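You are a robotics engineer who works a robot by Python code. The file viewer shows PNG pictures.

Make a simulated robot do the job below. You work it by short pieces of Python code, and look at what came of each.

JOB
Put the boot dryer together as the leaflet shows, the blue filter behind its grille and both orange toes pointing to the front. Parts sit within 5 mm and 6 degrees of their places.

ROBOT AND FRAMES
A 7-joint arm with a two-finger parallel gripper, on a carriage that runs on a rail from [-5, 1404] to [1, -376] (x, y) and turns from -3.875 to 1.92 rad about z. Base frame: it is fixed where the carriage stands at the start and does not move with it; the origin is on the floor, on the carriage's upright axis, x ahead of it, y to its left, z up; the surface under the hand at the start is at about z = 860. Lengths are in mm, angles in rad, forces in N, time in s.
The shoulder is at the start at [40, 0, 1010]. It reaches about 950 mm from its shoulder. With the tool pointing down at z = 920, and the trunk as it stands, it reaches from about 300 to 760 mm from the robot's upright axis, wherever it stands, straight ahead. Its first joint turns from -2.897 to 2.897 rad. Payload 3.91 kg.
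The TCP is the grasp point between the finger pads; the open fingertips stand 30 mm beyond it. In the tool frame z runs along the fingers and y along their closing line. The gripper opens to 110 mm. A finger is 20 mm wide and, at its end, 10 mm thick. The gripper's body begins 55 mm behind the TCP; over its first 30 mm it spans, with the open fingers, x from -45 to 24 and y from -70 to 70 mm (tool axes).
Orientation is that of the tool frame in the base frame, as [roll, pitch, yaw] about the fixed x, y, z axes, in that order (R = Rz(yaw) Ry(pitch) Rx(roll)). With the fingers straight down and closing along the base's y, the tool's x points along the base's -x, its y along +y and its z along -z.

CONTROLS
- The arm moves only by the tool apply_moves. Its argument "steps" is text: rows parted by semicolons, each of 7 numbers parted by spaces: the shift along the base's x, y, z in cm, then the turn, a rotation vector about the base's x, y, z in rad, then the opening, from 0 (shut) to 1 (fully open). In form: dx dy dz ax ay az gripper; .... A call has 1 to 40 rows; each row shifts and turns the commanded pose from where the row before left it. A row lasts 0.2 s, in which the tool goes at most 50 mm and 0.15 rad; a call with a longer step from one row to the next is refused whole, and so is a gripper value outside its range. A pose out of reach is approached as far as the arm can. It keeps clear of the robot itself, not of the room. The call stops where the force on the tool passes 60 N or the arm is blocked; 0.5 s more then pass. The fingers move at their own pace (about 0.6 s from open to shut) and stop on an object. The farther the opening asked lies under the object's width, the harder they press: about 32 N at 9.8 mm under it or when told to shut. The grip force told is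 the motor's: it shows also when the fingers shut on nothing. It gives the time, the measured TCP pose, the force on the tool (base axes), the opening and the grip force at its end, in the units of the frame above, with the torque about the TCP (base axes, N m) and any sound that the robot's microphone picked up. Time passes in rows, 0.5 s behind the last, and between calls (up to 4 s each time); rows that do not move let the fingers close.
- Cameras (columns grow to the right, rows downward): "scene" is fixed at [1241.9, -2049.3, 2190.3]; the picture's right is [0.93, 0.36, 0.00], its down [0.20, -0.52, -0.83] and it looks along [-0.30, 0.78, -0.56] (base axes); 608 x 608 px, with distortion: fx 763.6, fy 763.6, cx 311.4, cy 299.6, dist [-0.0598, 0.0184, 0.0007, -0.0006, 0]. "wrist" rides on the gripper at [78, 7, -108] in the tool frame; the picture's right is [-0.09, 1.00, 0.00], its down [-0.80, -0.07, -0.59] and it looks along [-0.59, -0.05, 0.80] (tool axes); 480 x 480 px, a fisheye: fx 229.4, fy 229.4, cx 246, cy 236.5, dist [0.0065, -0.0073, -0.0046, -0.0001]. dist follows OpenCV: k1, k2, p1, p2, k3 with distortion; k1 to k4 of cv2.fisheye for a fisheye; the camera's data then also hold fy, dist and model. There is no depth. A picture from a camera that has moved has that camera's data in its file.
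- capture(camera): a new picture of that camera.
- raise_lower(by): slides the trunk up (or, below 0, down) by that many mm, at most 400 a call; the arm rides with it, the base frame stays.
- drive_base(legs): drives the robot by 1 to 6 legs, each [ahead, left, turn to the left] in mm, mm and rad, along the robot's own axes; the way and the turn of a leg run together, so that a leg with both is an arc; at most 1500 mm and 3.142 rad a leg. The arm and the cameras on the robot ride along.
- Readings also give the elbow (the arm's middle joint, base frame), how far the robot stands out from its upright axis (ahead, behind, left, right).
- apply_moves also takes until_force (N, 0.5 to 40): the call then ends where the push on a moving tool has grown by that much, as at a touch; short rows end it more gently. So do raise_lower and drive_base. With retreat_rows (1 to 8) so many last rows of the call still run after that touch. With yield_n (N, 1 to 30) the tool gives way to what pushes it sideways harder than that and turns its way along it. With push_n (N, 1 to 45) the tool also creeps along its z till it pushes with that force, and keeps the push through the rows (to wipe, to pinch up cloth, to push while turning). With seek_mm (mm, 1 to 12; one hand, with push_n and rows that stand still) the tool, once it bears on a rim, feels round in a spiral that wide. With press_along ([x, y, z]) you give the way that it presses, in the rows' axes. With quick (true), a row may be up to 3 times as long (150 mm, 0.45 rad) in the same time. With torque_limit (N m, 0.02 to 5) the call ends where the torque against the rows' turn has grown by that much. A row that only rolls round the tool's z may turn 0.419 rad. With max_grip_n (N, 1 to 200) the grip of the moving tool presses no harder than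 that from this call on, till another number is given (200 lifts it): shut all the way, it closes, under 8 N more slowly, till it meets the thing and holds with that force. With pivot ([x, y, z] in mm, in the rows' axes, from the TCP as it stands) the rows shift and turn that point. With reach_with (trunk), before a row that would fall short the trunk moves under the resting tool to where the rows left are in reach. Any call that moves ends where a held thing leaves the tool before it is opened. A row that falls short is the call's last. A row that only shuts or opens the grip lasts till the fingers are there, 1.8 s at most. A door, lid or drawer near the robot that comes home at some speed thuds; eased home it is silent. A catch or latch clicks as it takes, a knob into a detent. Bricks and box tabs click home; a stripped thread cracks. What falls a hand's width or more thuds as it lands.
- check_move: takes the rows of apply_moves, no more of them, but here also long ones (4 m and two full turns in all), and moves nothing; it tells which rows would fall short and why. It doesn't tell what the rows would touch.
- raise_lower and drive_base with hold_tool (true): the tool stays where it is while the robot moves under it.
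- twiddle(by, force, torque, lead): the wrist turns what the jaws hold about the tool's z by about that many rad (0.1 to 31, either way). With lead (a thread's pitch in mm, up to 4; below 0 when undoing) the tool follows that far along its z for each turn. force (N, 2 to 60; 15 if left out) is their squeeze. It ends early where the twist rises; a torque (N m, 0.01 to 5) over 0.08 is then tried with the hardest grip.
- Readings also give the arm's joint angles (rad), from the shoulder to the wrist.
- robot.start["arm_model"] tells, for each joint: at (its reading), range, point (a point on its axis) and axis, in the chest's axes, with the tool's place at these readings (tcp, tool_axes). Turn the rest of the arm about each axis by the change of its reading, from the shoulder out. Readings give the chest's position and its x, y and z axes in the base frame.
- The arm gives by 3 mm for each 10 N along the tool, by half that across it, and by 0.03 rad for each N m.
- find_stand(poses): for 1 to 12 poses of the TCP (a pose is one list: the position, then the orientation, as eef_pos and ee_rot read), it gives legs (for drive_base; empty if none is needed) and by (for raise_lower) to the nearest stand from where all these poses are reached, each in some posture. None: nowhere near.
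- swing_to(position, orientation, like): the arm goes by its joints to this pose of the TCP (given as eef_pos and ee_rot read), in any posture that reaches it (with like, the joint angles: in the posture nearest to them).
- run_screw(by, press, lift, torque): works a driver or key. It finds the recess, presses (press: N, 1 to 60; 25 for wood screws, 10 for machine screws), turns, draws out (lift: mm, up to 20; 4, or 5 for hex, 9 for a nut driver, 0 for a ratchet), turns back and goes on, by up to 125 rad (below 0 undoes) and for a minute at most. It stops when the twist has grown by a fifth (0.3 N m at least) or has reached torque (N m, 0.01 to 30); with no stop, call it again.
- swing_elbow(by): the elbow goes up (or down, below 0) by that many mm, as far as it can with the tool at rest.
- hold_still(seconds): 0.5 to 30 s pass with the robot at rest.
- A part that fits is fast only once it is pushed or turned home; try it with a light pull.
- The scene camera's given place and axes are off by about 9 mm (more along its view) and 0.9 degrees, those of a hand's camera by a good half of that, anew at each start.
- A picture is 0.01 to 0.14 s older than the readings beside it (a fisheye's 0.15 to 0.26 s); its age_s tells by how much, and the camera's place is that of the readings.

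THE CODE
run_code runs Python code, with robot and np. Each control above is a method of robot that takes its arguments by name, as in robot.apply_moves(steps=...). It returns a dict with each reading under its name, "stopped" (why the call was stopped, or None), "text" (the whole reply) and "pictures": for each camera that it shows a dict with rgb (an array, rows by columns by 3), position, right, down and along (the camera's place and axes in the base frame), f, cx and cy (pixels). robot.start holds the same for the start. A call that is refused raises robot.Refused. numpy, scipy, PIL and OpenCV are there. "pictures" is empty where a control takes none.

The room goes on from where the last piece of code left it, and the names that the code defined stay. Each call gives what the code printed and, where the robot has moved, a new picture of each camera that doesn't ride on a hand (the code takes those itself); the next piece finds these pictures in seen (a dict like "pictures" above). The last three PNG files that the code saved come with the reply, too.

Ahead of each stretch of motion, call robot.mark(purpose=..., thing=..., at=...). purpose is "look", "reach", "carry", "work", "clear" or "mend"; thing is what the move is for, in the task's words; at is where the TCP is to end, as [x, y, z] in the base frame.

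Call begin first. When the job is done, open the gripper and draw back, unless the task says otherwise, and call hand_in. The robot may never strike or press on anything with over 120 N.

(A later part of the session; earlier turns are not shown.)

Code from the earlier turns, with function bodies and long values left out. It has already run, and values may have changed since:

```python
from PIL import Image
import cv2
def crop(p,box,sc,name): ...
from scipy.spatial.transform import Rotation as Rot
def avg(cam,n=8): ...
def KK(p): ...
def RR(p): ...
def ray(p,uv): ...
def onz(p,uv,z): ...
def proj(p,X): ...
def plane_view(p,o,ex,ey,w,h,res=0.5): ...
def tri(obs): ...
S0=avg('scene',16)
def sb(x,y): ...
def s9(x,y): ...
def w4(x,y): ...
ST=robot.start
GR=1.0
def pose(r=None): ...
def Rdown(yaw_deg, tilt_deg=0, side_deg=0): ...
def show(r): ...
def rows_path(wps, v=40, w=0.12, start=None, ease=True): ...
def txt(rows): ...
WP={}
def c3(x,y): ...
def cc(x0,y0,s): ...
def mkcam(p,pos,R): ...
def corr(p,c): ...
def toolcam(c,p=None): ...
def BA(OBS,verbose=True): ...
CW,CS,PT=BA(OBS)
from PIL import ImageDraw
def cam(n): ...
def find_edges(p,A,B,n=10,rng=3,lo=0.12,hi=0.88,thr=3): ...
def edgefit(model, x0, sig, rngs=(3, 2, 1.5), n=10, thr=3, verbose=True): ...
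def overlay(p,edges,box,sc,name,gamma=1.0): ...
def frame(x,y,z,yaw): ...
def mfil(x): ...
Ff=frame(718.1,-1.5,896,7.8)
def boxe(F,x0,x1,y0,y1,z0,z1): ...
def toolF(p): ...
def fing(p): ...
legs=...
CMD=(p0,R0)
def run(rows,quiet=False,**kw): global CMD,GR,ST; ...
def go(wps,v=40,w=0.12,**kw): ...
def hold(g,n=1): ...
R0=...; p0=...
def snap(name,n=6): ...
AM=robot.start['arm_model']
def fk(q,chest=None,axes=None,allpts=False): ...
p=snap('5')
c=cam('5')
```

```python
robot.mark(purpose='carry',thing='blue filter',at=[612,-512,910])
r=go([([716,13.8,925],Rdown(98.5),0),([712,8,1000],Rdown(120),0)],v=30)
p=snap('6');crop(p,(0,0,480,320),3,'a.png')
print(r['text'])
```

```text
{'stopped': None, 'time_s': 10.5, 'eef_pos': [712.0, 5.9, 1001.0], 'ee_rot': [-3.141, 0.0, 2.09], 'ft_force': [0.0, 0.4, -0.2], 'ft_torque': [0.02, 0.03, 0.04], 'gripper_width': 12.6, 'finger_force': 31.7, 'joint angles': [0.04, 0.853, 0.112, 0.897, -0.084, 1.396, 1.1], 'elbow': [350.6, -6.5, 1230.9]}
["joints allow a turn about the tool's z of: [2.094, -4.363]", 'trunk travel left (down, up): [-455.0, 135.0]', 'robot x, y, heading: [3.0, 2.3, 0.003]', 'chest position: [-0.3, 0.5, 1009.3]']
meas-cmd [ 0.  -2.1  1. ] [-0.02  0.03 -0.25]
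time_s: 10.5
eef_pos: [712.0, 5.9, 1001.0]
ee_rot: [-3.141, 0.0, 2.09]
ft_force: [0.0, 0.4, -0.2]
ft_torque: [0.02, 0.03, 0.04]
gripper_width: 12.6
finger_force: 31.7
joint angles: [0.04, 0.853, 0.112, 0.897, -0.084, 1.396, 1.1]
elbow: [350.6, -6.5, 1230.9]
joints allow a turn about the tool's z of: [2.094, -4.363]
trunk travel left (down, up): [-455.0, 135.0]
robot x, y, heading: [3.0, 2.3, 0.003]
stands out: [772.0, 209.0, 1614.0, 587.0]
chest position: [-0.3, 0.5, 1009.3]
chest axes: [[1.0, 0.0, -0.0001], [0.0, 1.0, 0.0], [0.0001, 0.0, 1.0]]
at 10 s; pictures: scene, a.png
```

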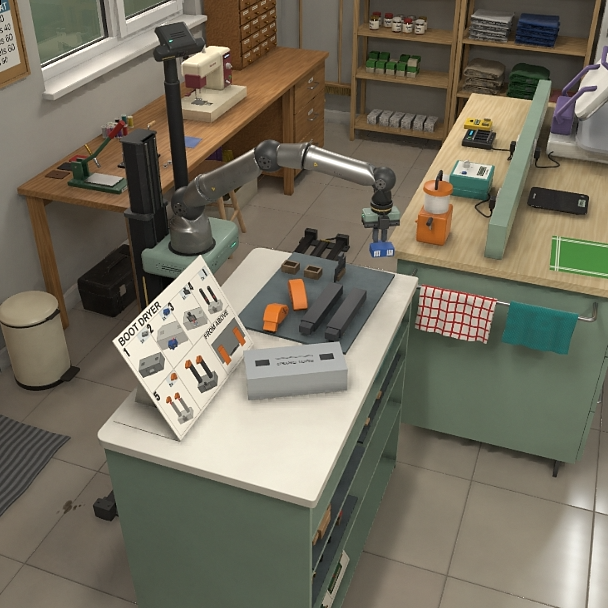

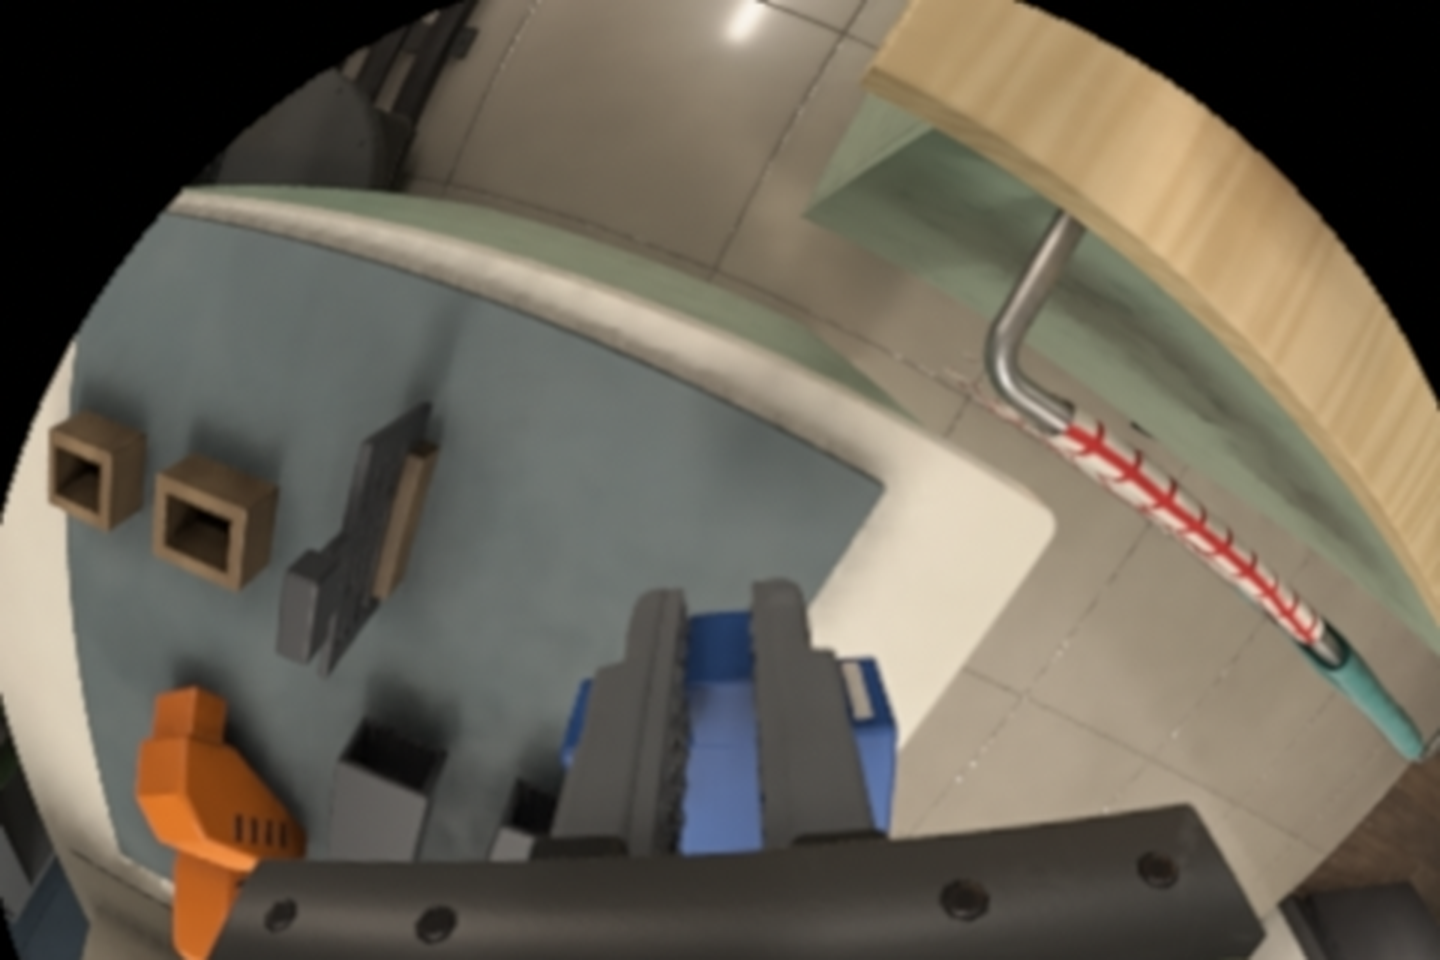

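```python
S6=avg('scene',6)
pb,Rb=pose()
r=robot.drive_base(legs=[[0,-370,0]]);ST=r;print(r['text'])
pa,Ra=pose();CMD=(CMD[0]+pa-pb,Ra*Rb.inv()*CMD[1])
p=snap('7');crop(p,(0,0,480,320),3,'a.png');crop(p,(0,170,240,320),6,'b.png')
S7=avg('scene',6)
```

```text
time_s: 12.9
eef_pos: [713.4, -365.9, 999.8]
ee_rot: [3.141, -0.002, 2.074]
ft_force: [0.4, 0.1, -0.6]
ft_torque: [0.0, 0.03, 0.0]
gripper_width: 12.6
finger_force: 32.1
joint angles: [0.04, 0.853, 0.11, 0.897, -0.084, 1.395, 1.101]
elbow: [350.4, -373.0, 1229.0]
trunk travel left (down, up): [-455.0, 135.0]
robot x, y, heading: [0.6, -361.2, -0.013]
stands out: [772.0, 209.0, 1976.0, 228.0]
chest position: [0.6, -361.1, 1010.5]
chest axes: [[0.9999, -0.0152, -0.0001], [0.0152, 0.9999, 0.0001], [0.0001, -0.0001, 1.0]]
at 13 s; pictures: scene, a.png, b.png
```

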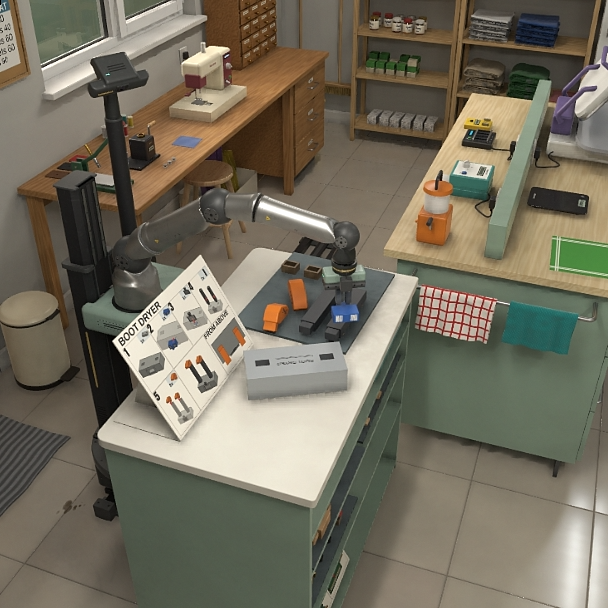

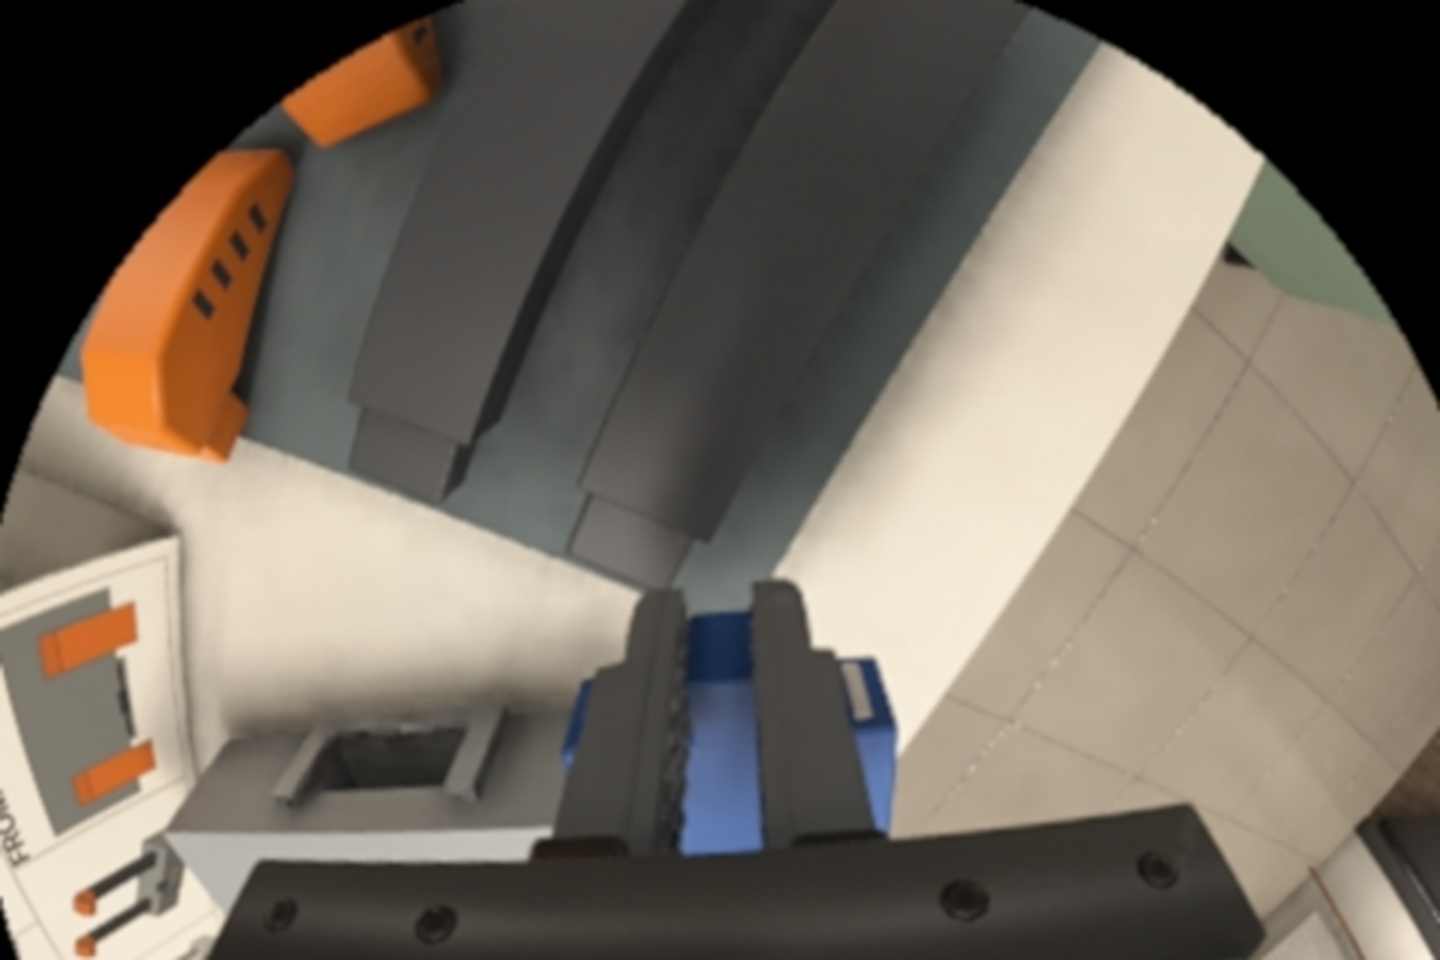

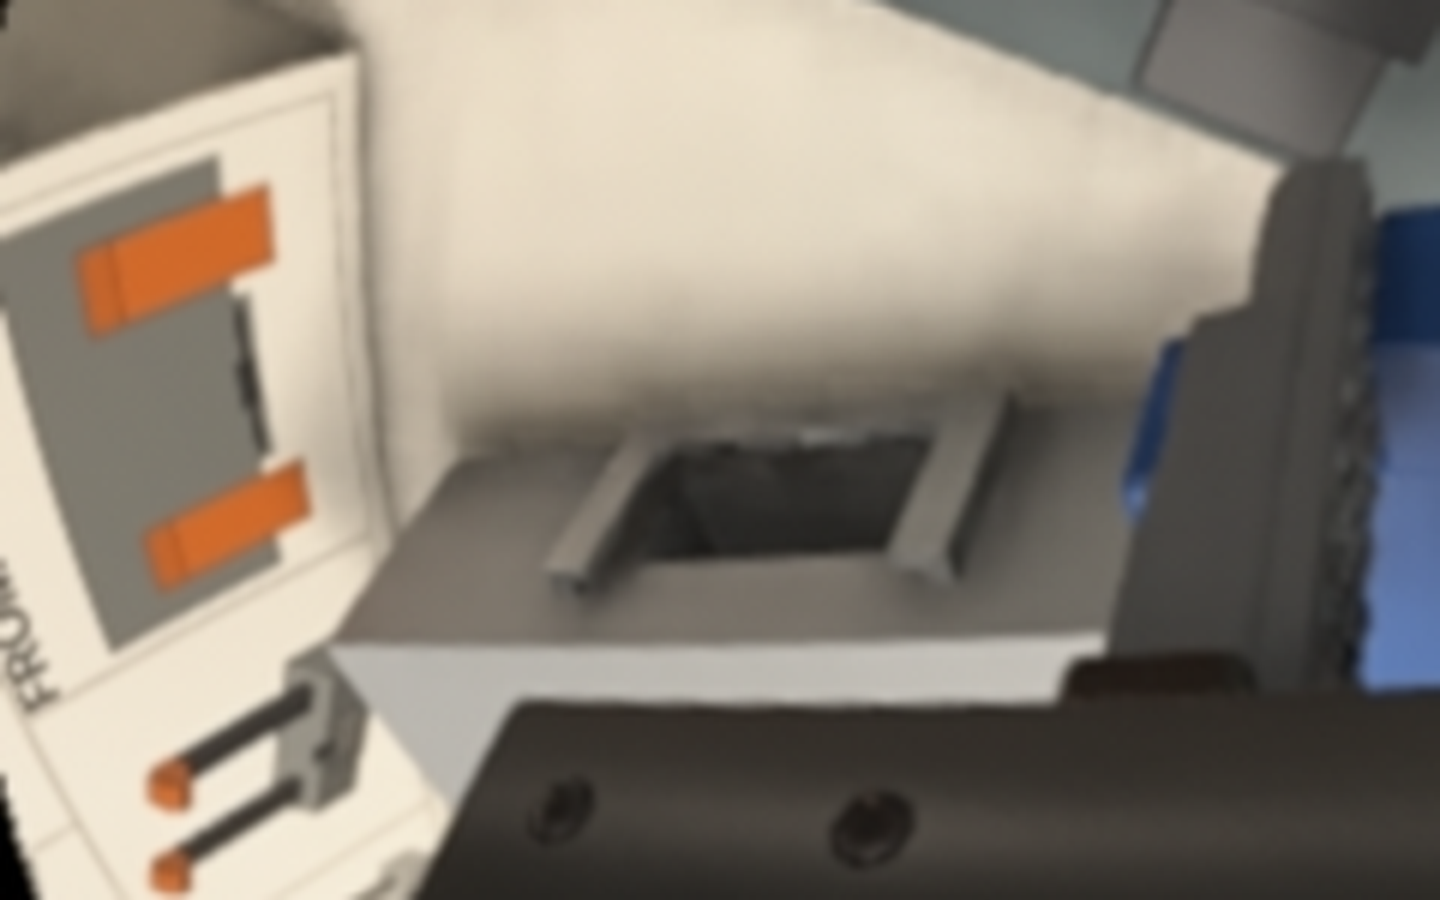

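```python
SC=corr(S0,CS)
def mbaseS(x,SC=None):
    SC=SC or corr(S0,CS)
    F=frame(x[0],x[1],x[2],x[3]);w,d,h=x[4]/2,x[5],x[6];sx,sy,sw,sd=x[7],x[8],x[9]/2,x[10]/2
    E=boxe(F,-w,w,-d,0,0,0)+[(F(-w,-d,-h),F(w,-d,-h)),(F(-w,-d,-h),F(-w,-d,0)),(F(w,-d,-h),F(w,-d,0))]
    E+=boxe(F,-sx-sw,-sx+sw,sy-sd,sy+sd,0,0)+boxe(F,sx-sw,sx+sw,sy-sd,sy+sd,0,0)
    return [(SC,)+e for e in E]
xb=edgefit(mbaseS,[622,-527,932,29,260,120,70,86,-60,38,28],[10,10,.01,5,5,5,5,3,3,5,5])
overlay(SC,mbaseS(xb),(235,330,360,410),10,'a.png')
Fb=frame(*xb[:4]);ex=Fb(1,0,0)-Fb(0,0,0);ey=Fb(0,1,0)-Fb(0,0,0)
def grid(img,res,x0,y0,step=10,sx=1,sy=1,gamma=1):
    img=(255*(img/255.)**gamma).astype(np.uint8)
    im=Image.fromarray(img);d=ImageDraw.Draw(im,'RGBA')
    for i in np.arange(0,im.width*res,step): d.line([(i/res,0),(i/res,im.height)],fill=(255,0,0,60));d.text((i/res+1,1),'%d'%(x0+sx*i),fill=(255,0,0,255))
    for i in np.arange(0,im.height*res,step): d.line([(0,i/res),(im.width,i/res)],fill=(255,0,0,60));d.text((1,i/res+1),'%d'%(y0+sy*i),fill=(255,0,0,255))
    return im
A=grid(plane_view(cam('7'),Fb(-150,0,18),ex,[0,0,-1],300,110,0.2),0.2,-150,950,sy=-1)
B=grid(plane_view(cam('0'),Fb(-150,0,18),ex,[0,0,-1],300,110,0.2),0.2,-150,950,sy=-1)
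Image.fromarray(np.vstack([A,B])).save('b.png')
grid(plane_view(cam('7'),[560,-300,905],[1,0,0],[0,-1,0],180,130,0.15),0.15,560,-300,sy=-1,gamma=0.7).save('c.png')
print(onz(SC,[s9(415,676),s9(532,704),s9(645,733),s9(768,760)],905),onz(cam('0'),[w4(612,502)],905))
```

```text
x [ 621.46 -526.6   932.     29.17  262.25  121.25   73.79   85.47  -61.06   36.73   24.52]
sd [0.35 0.54 0.01 0.14 0.41 0.79 0.71 0.17 0.66 0.35 0.55]
res [(10, -0.08), (10, -0.14), (10, -0.01), (10, 0.01), (10, -0.02), (10, 0.27), (10, 0.22), (10, 0.03), (10, -0.08), (10, 0.03), (10, 0.07), (10, -0.03), (10, -0.07), (10, -0.02), (10, 0.08)]
[[ 588.891 -368.752  905.   ]
 [ 629.496 -370.229  905.   ]
 [ 668.627 -372.649  905.   ]
 [ 709.931 -372.92   905.   ]] [ 589.005 -369.972  905.   ]
at 13 s; pictures: a.png, b.png, c.png
```

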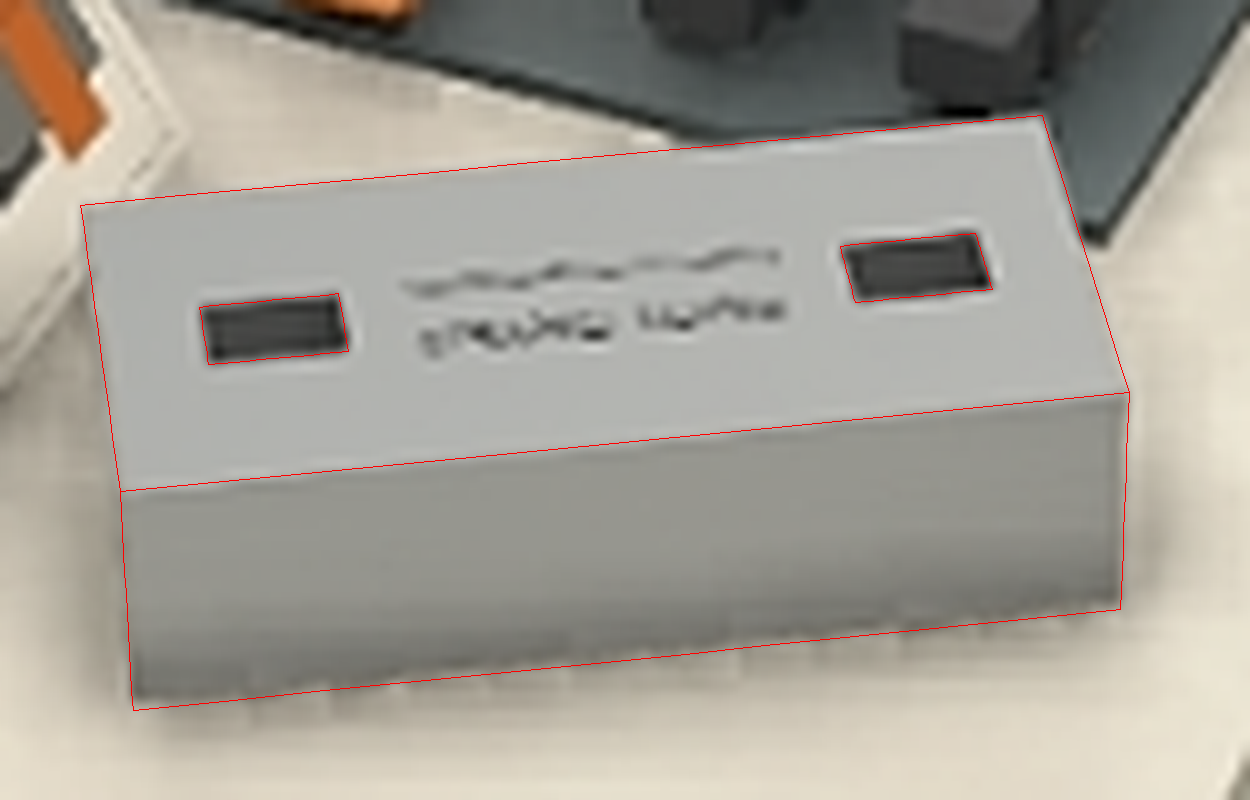

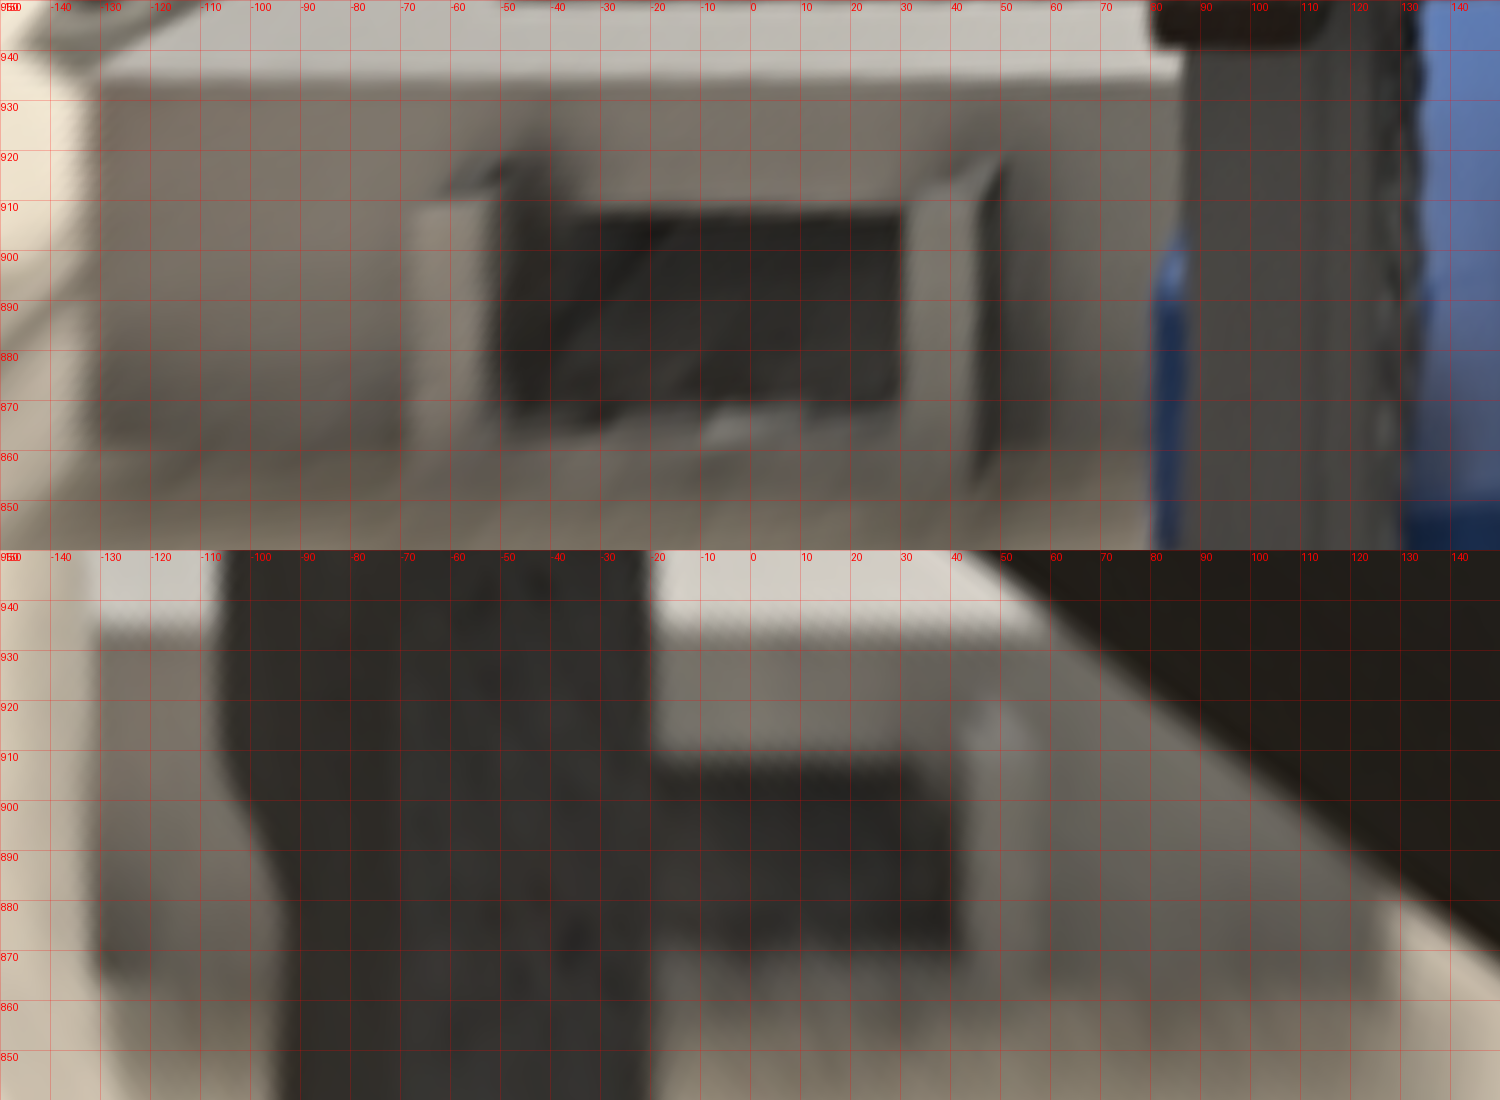

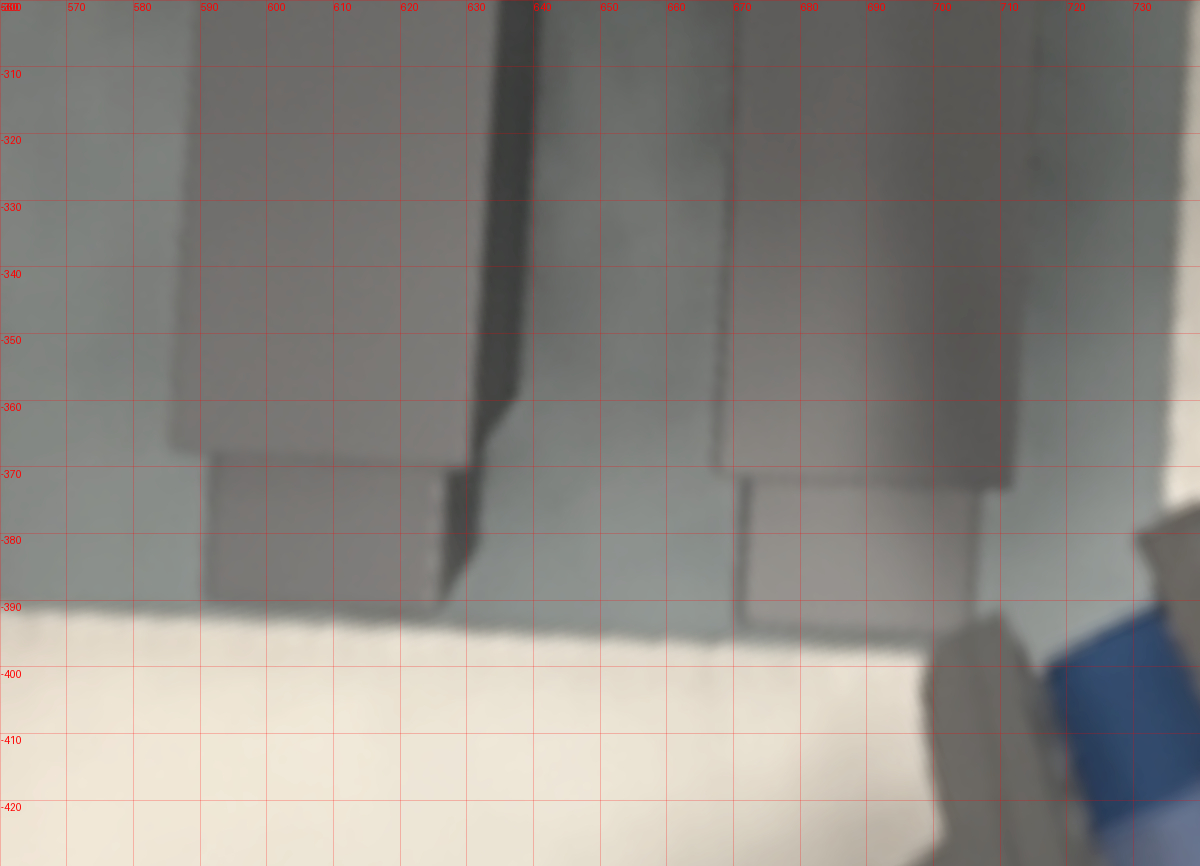

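```python
def Bp(u,v,z): q=Fb(u,v,0);return np.array([q[0],q[1],z])
r=go([(Bp(88,80,970),Rdown(119.2),0)],v=30)
p=snap('8');crop(p,(0,0,480,320),3,'a.png');crop(p,(80,190,240,300),9,'b.png')
S8=avg('scene',6)
grid(plane_view(cam('8'),Fb(-150,0,18),ex,[0,0,-1],300,110,0.2),0.2,-150,950,sy=-1,gamma=.7).save('c.png')
```

```text
{'stopped': None, 'time_s': 14.8, 'eef_pos': [658.1, -416.3, 971.9], 'ee_rot': [3.141, -0.002, 2.074], 'ft_force': [-0.7, 0.3, -0.7], 'ft_torque': [0.01, 0.01, 0.01], 'gripper_width': 12.6, 'finger_force': 32.5, 'joint angles': [0.134, 0.695, 0.103, 1.265, -0.07, 1.185, 1.025], 'elbow': [310.9, -397.8, 1277.4]}
["joints allow a turn about the tool's z of: [2.443, -4.538]", 'trunk travel left (down, up): [-455.0, 135.0]', 'robot x, y, heading: [1.1, -360.0, -0.016]', 'chest position: [0.5, -361.6, 1010.5]']
meas-cmd [-1.2 -2.4  1.9] [ 0.12  0.03 -0.37]
at 15 s; pictures: scene, a.png, b.png, c.png
```

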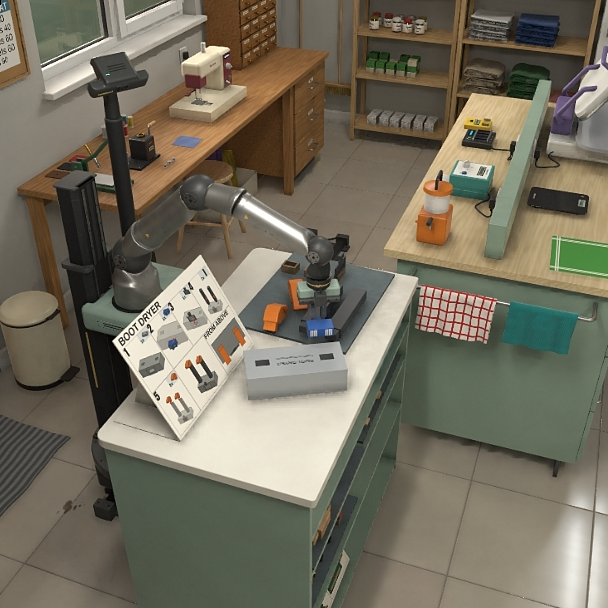

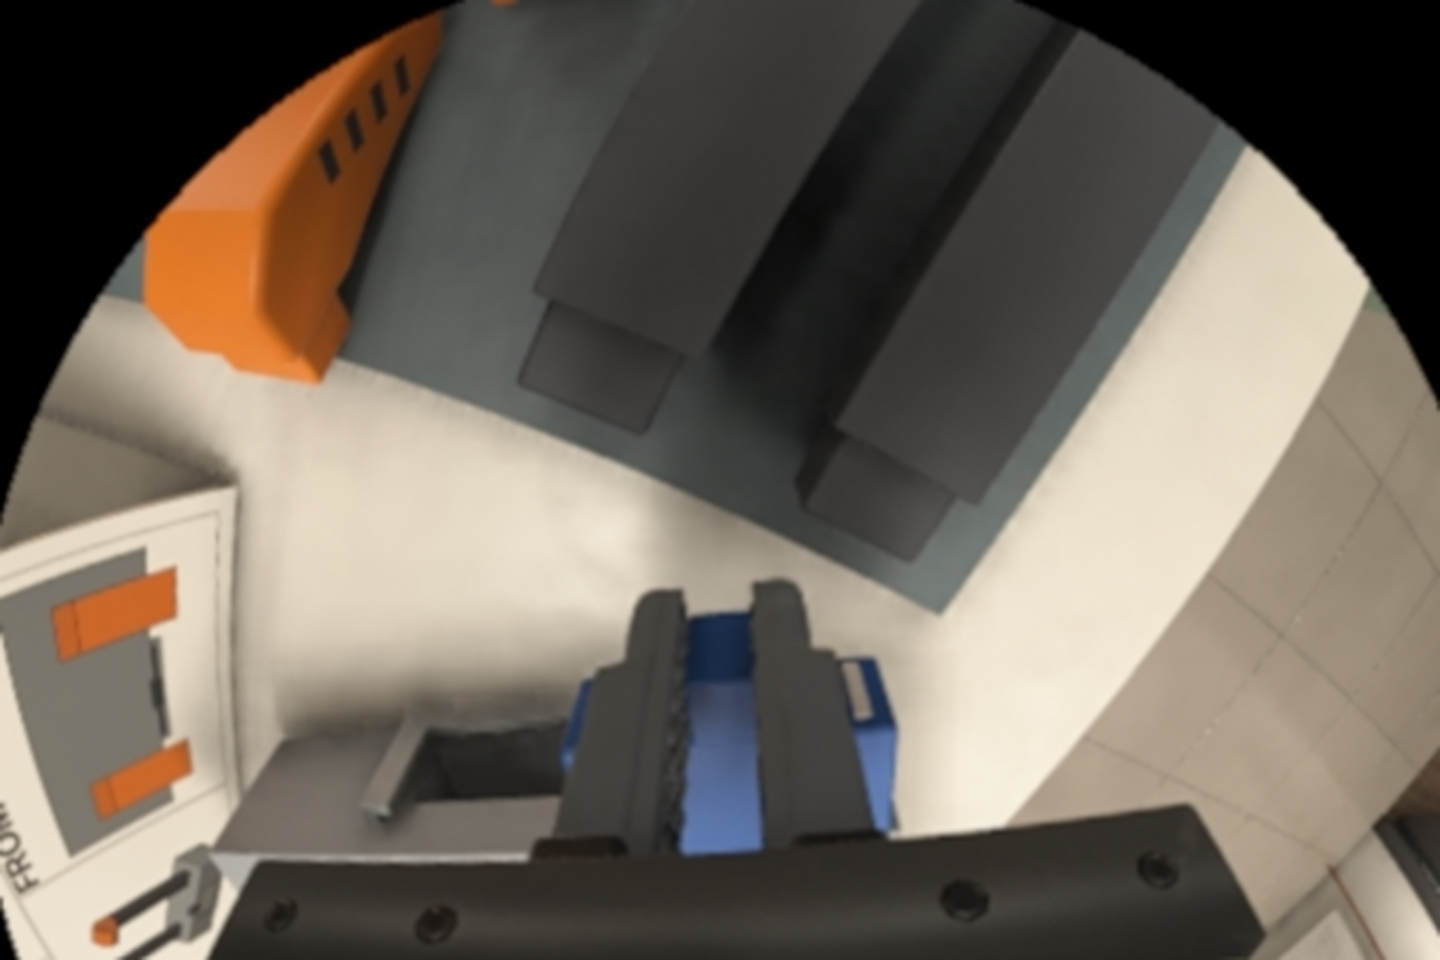

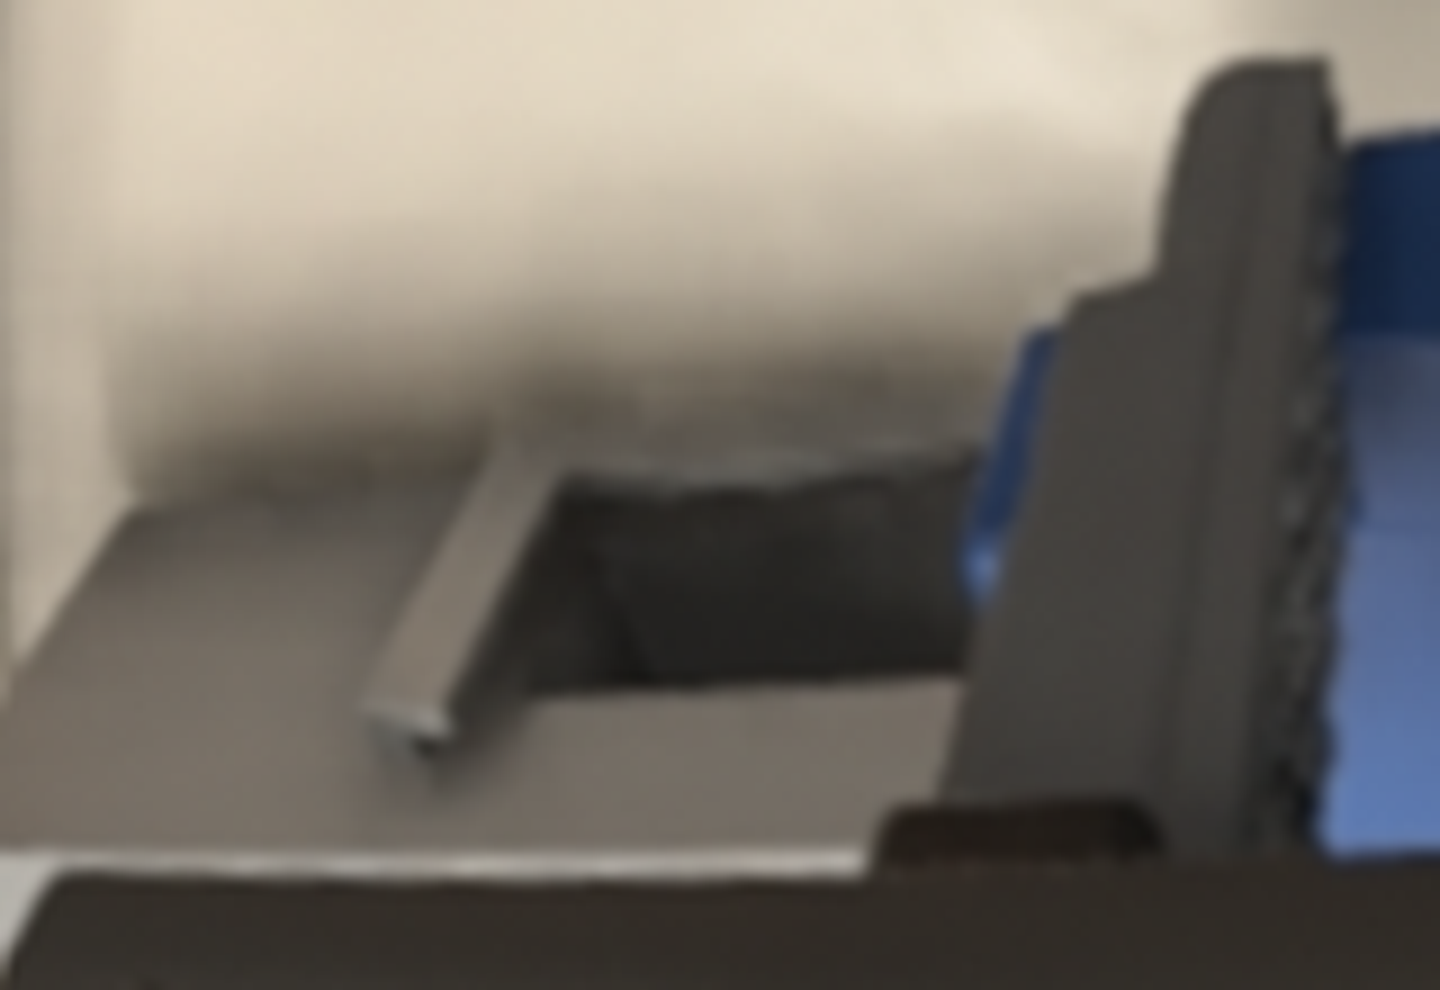

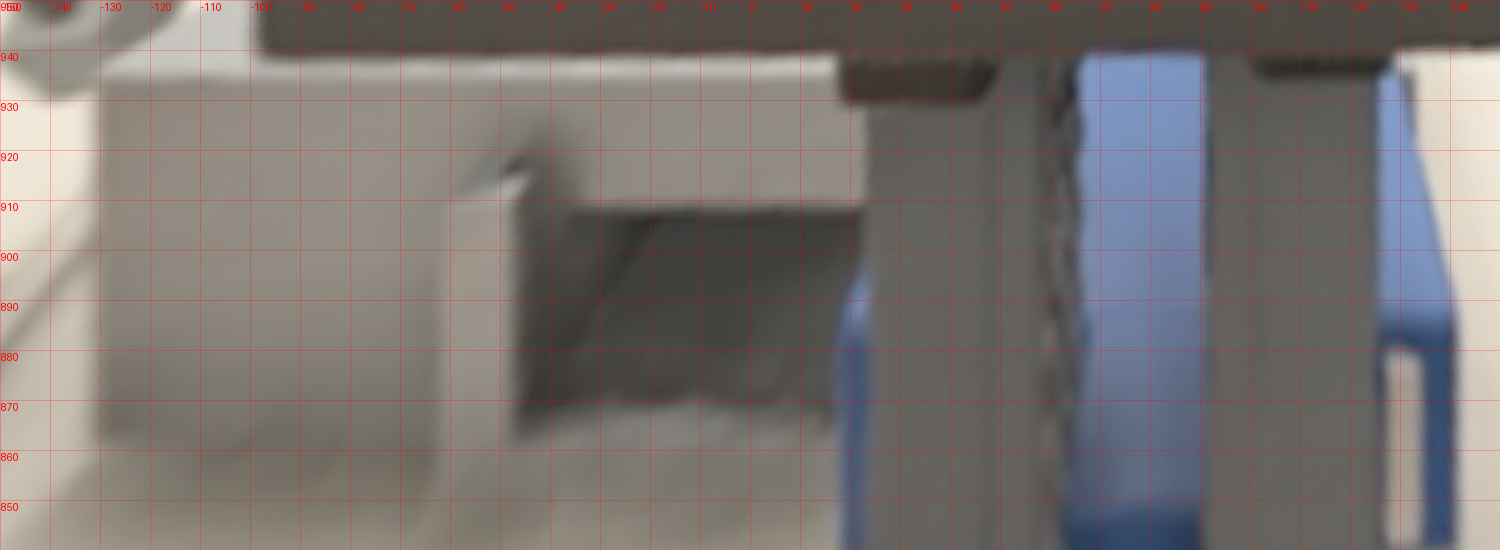

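```python
p=snap('8b')
def flow(a,b,pts):
    g=lambda p:cv2.cvtColor(p['rgb'],cv2.COLOR_RGB2GRAY)
    q,st,_=cv2.calcOpticalFlowPyrLK(g(a),g(b),np.float32(pts).reshape(-1,1,2),None,winSize=(25,25),maxLevel=1);return (q.reshape(-1,2)-pts).round(2)
print(flow(WP['8'],p,np.array([[313,204],[106,126],[78,162],[58,190],[128,268],[285,230.]])))
print(WP['8']['position'],p['position'],WP['8']['along'],p['along'],p['age_s'])
print(flow(WP['5'],p,np.array([[285,230.],[240,227],[192,245]])))
r=robot.capture(camera='wrist');print(r.keys())
p=snap('8c',24)
v=plane_view(cam('8c'),Fb(-70,0,-2),ex,[0,0,-1],100,80,0.1).astype(float)
grid(np.clip((v-20)*3,0,255),0.1,-70,930,step=5,sy=-1).save('a.png')
v=plane_view(cam('7'),Fb(-70,0,-2),ex,[0,0,-1],130,80,0.1).astype(float)
grid(np.clip((v-20)*3,0,255),0.1,-70,930,step=5,sy=-1).save('b.png')
crop(S8,(290,290,350,350),16,'c.png')
```

```text
[[-0.09 -0.21]
 [ 0.04 -0.25]
 [-0.13 -0.01]
 [-0.08  0.13]
 [ 0.09 -0.08]
 [-0.02  0.06]]
[ 627.2 -345.  1080.8] [ 627.2 -345.  1080.8] [ 0.239 -0.542 -0.806] [ 0.239 -0.542 -0.806] 0.194
[[-10.08  22.24]
 [  0.8    0.44]
 [-53.92  19.51]]
dict_keys(['stopped', 'text', 'taken', 'pictures'])
at 15 s; pictures: a.png, b.png, c.png
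```

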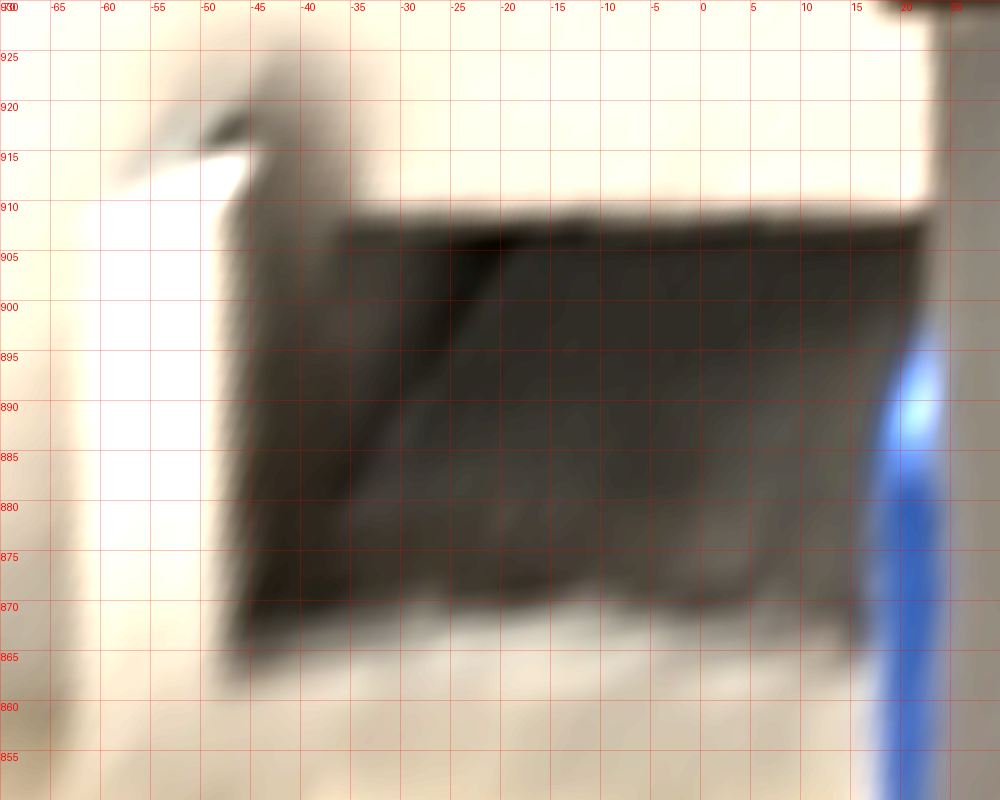

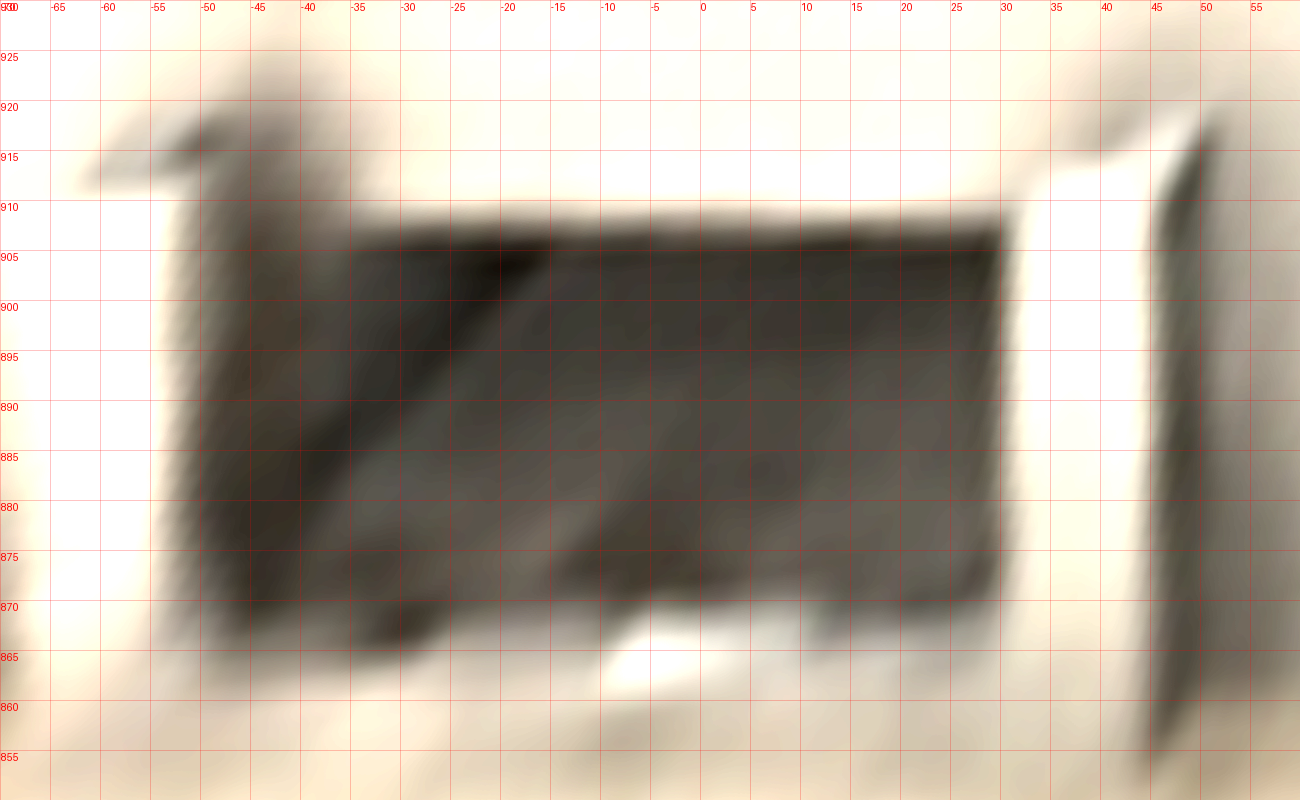

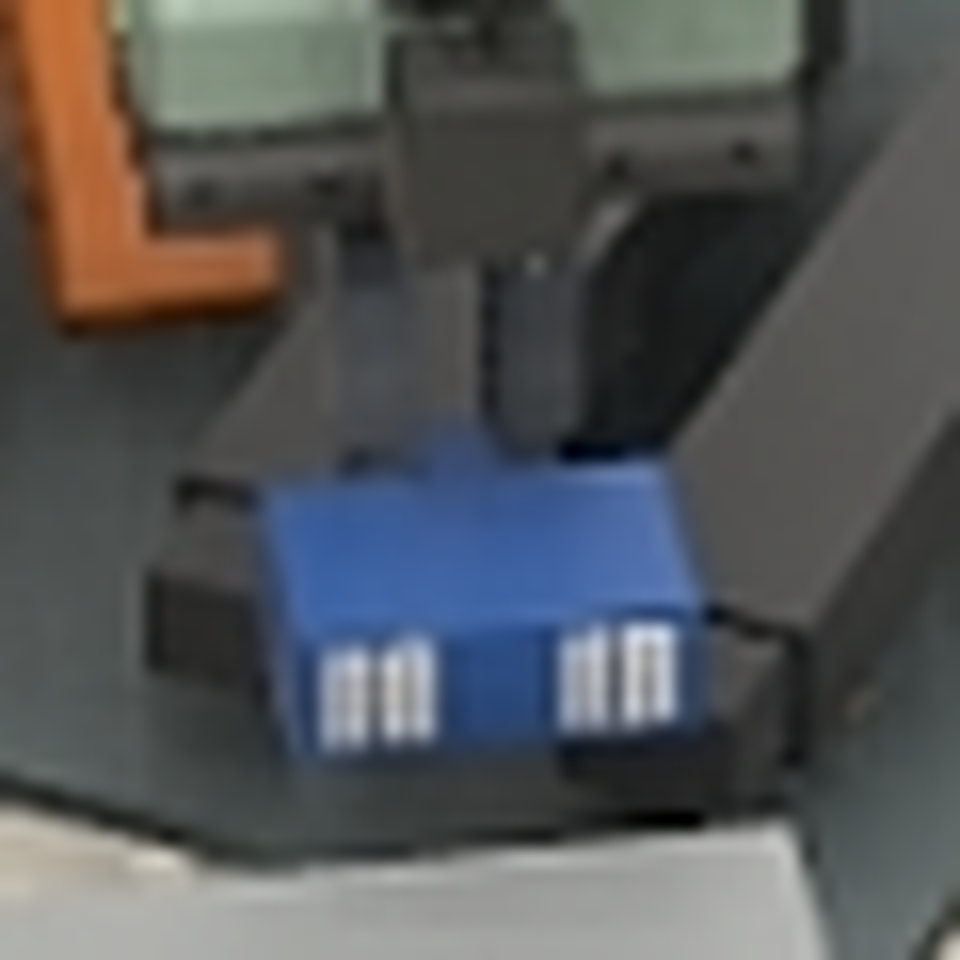

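```python
import time
from matplotlib.path import Path as MP
```

```text
Traceback (most recent call last):
  File "code18", line 3, in <module>
    from matplotlib.path import Path as MP
ModuleNotFoundError: No module named 'matplotlib'
at 15 s; pictures: none, as the robot has not moved
```

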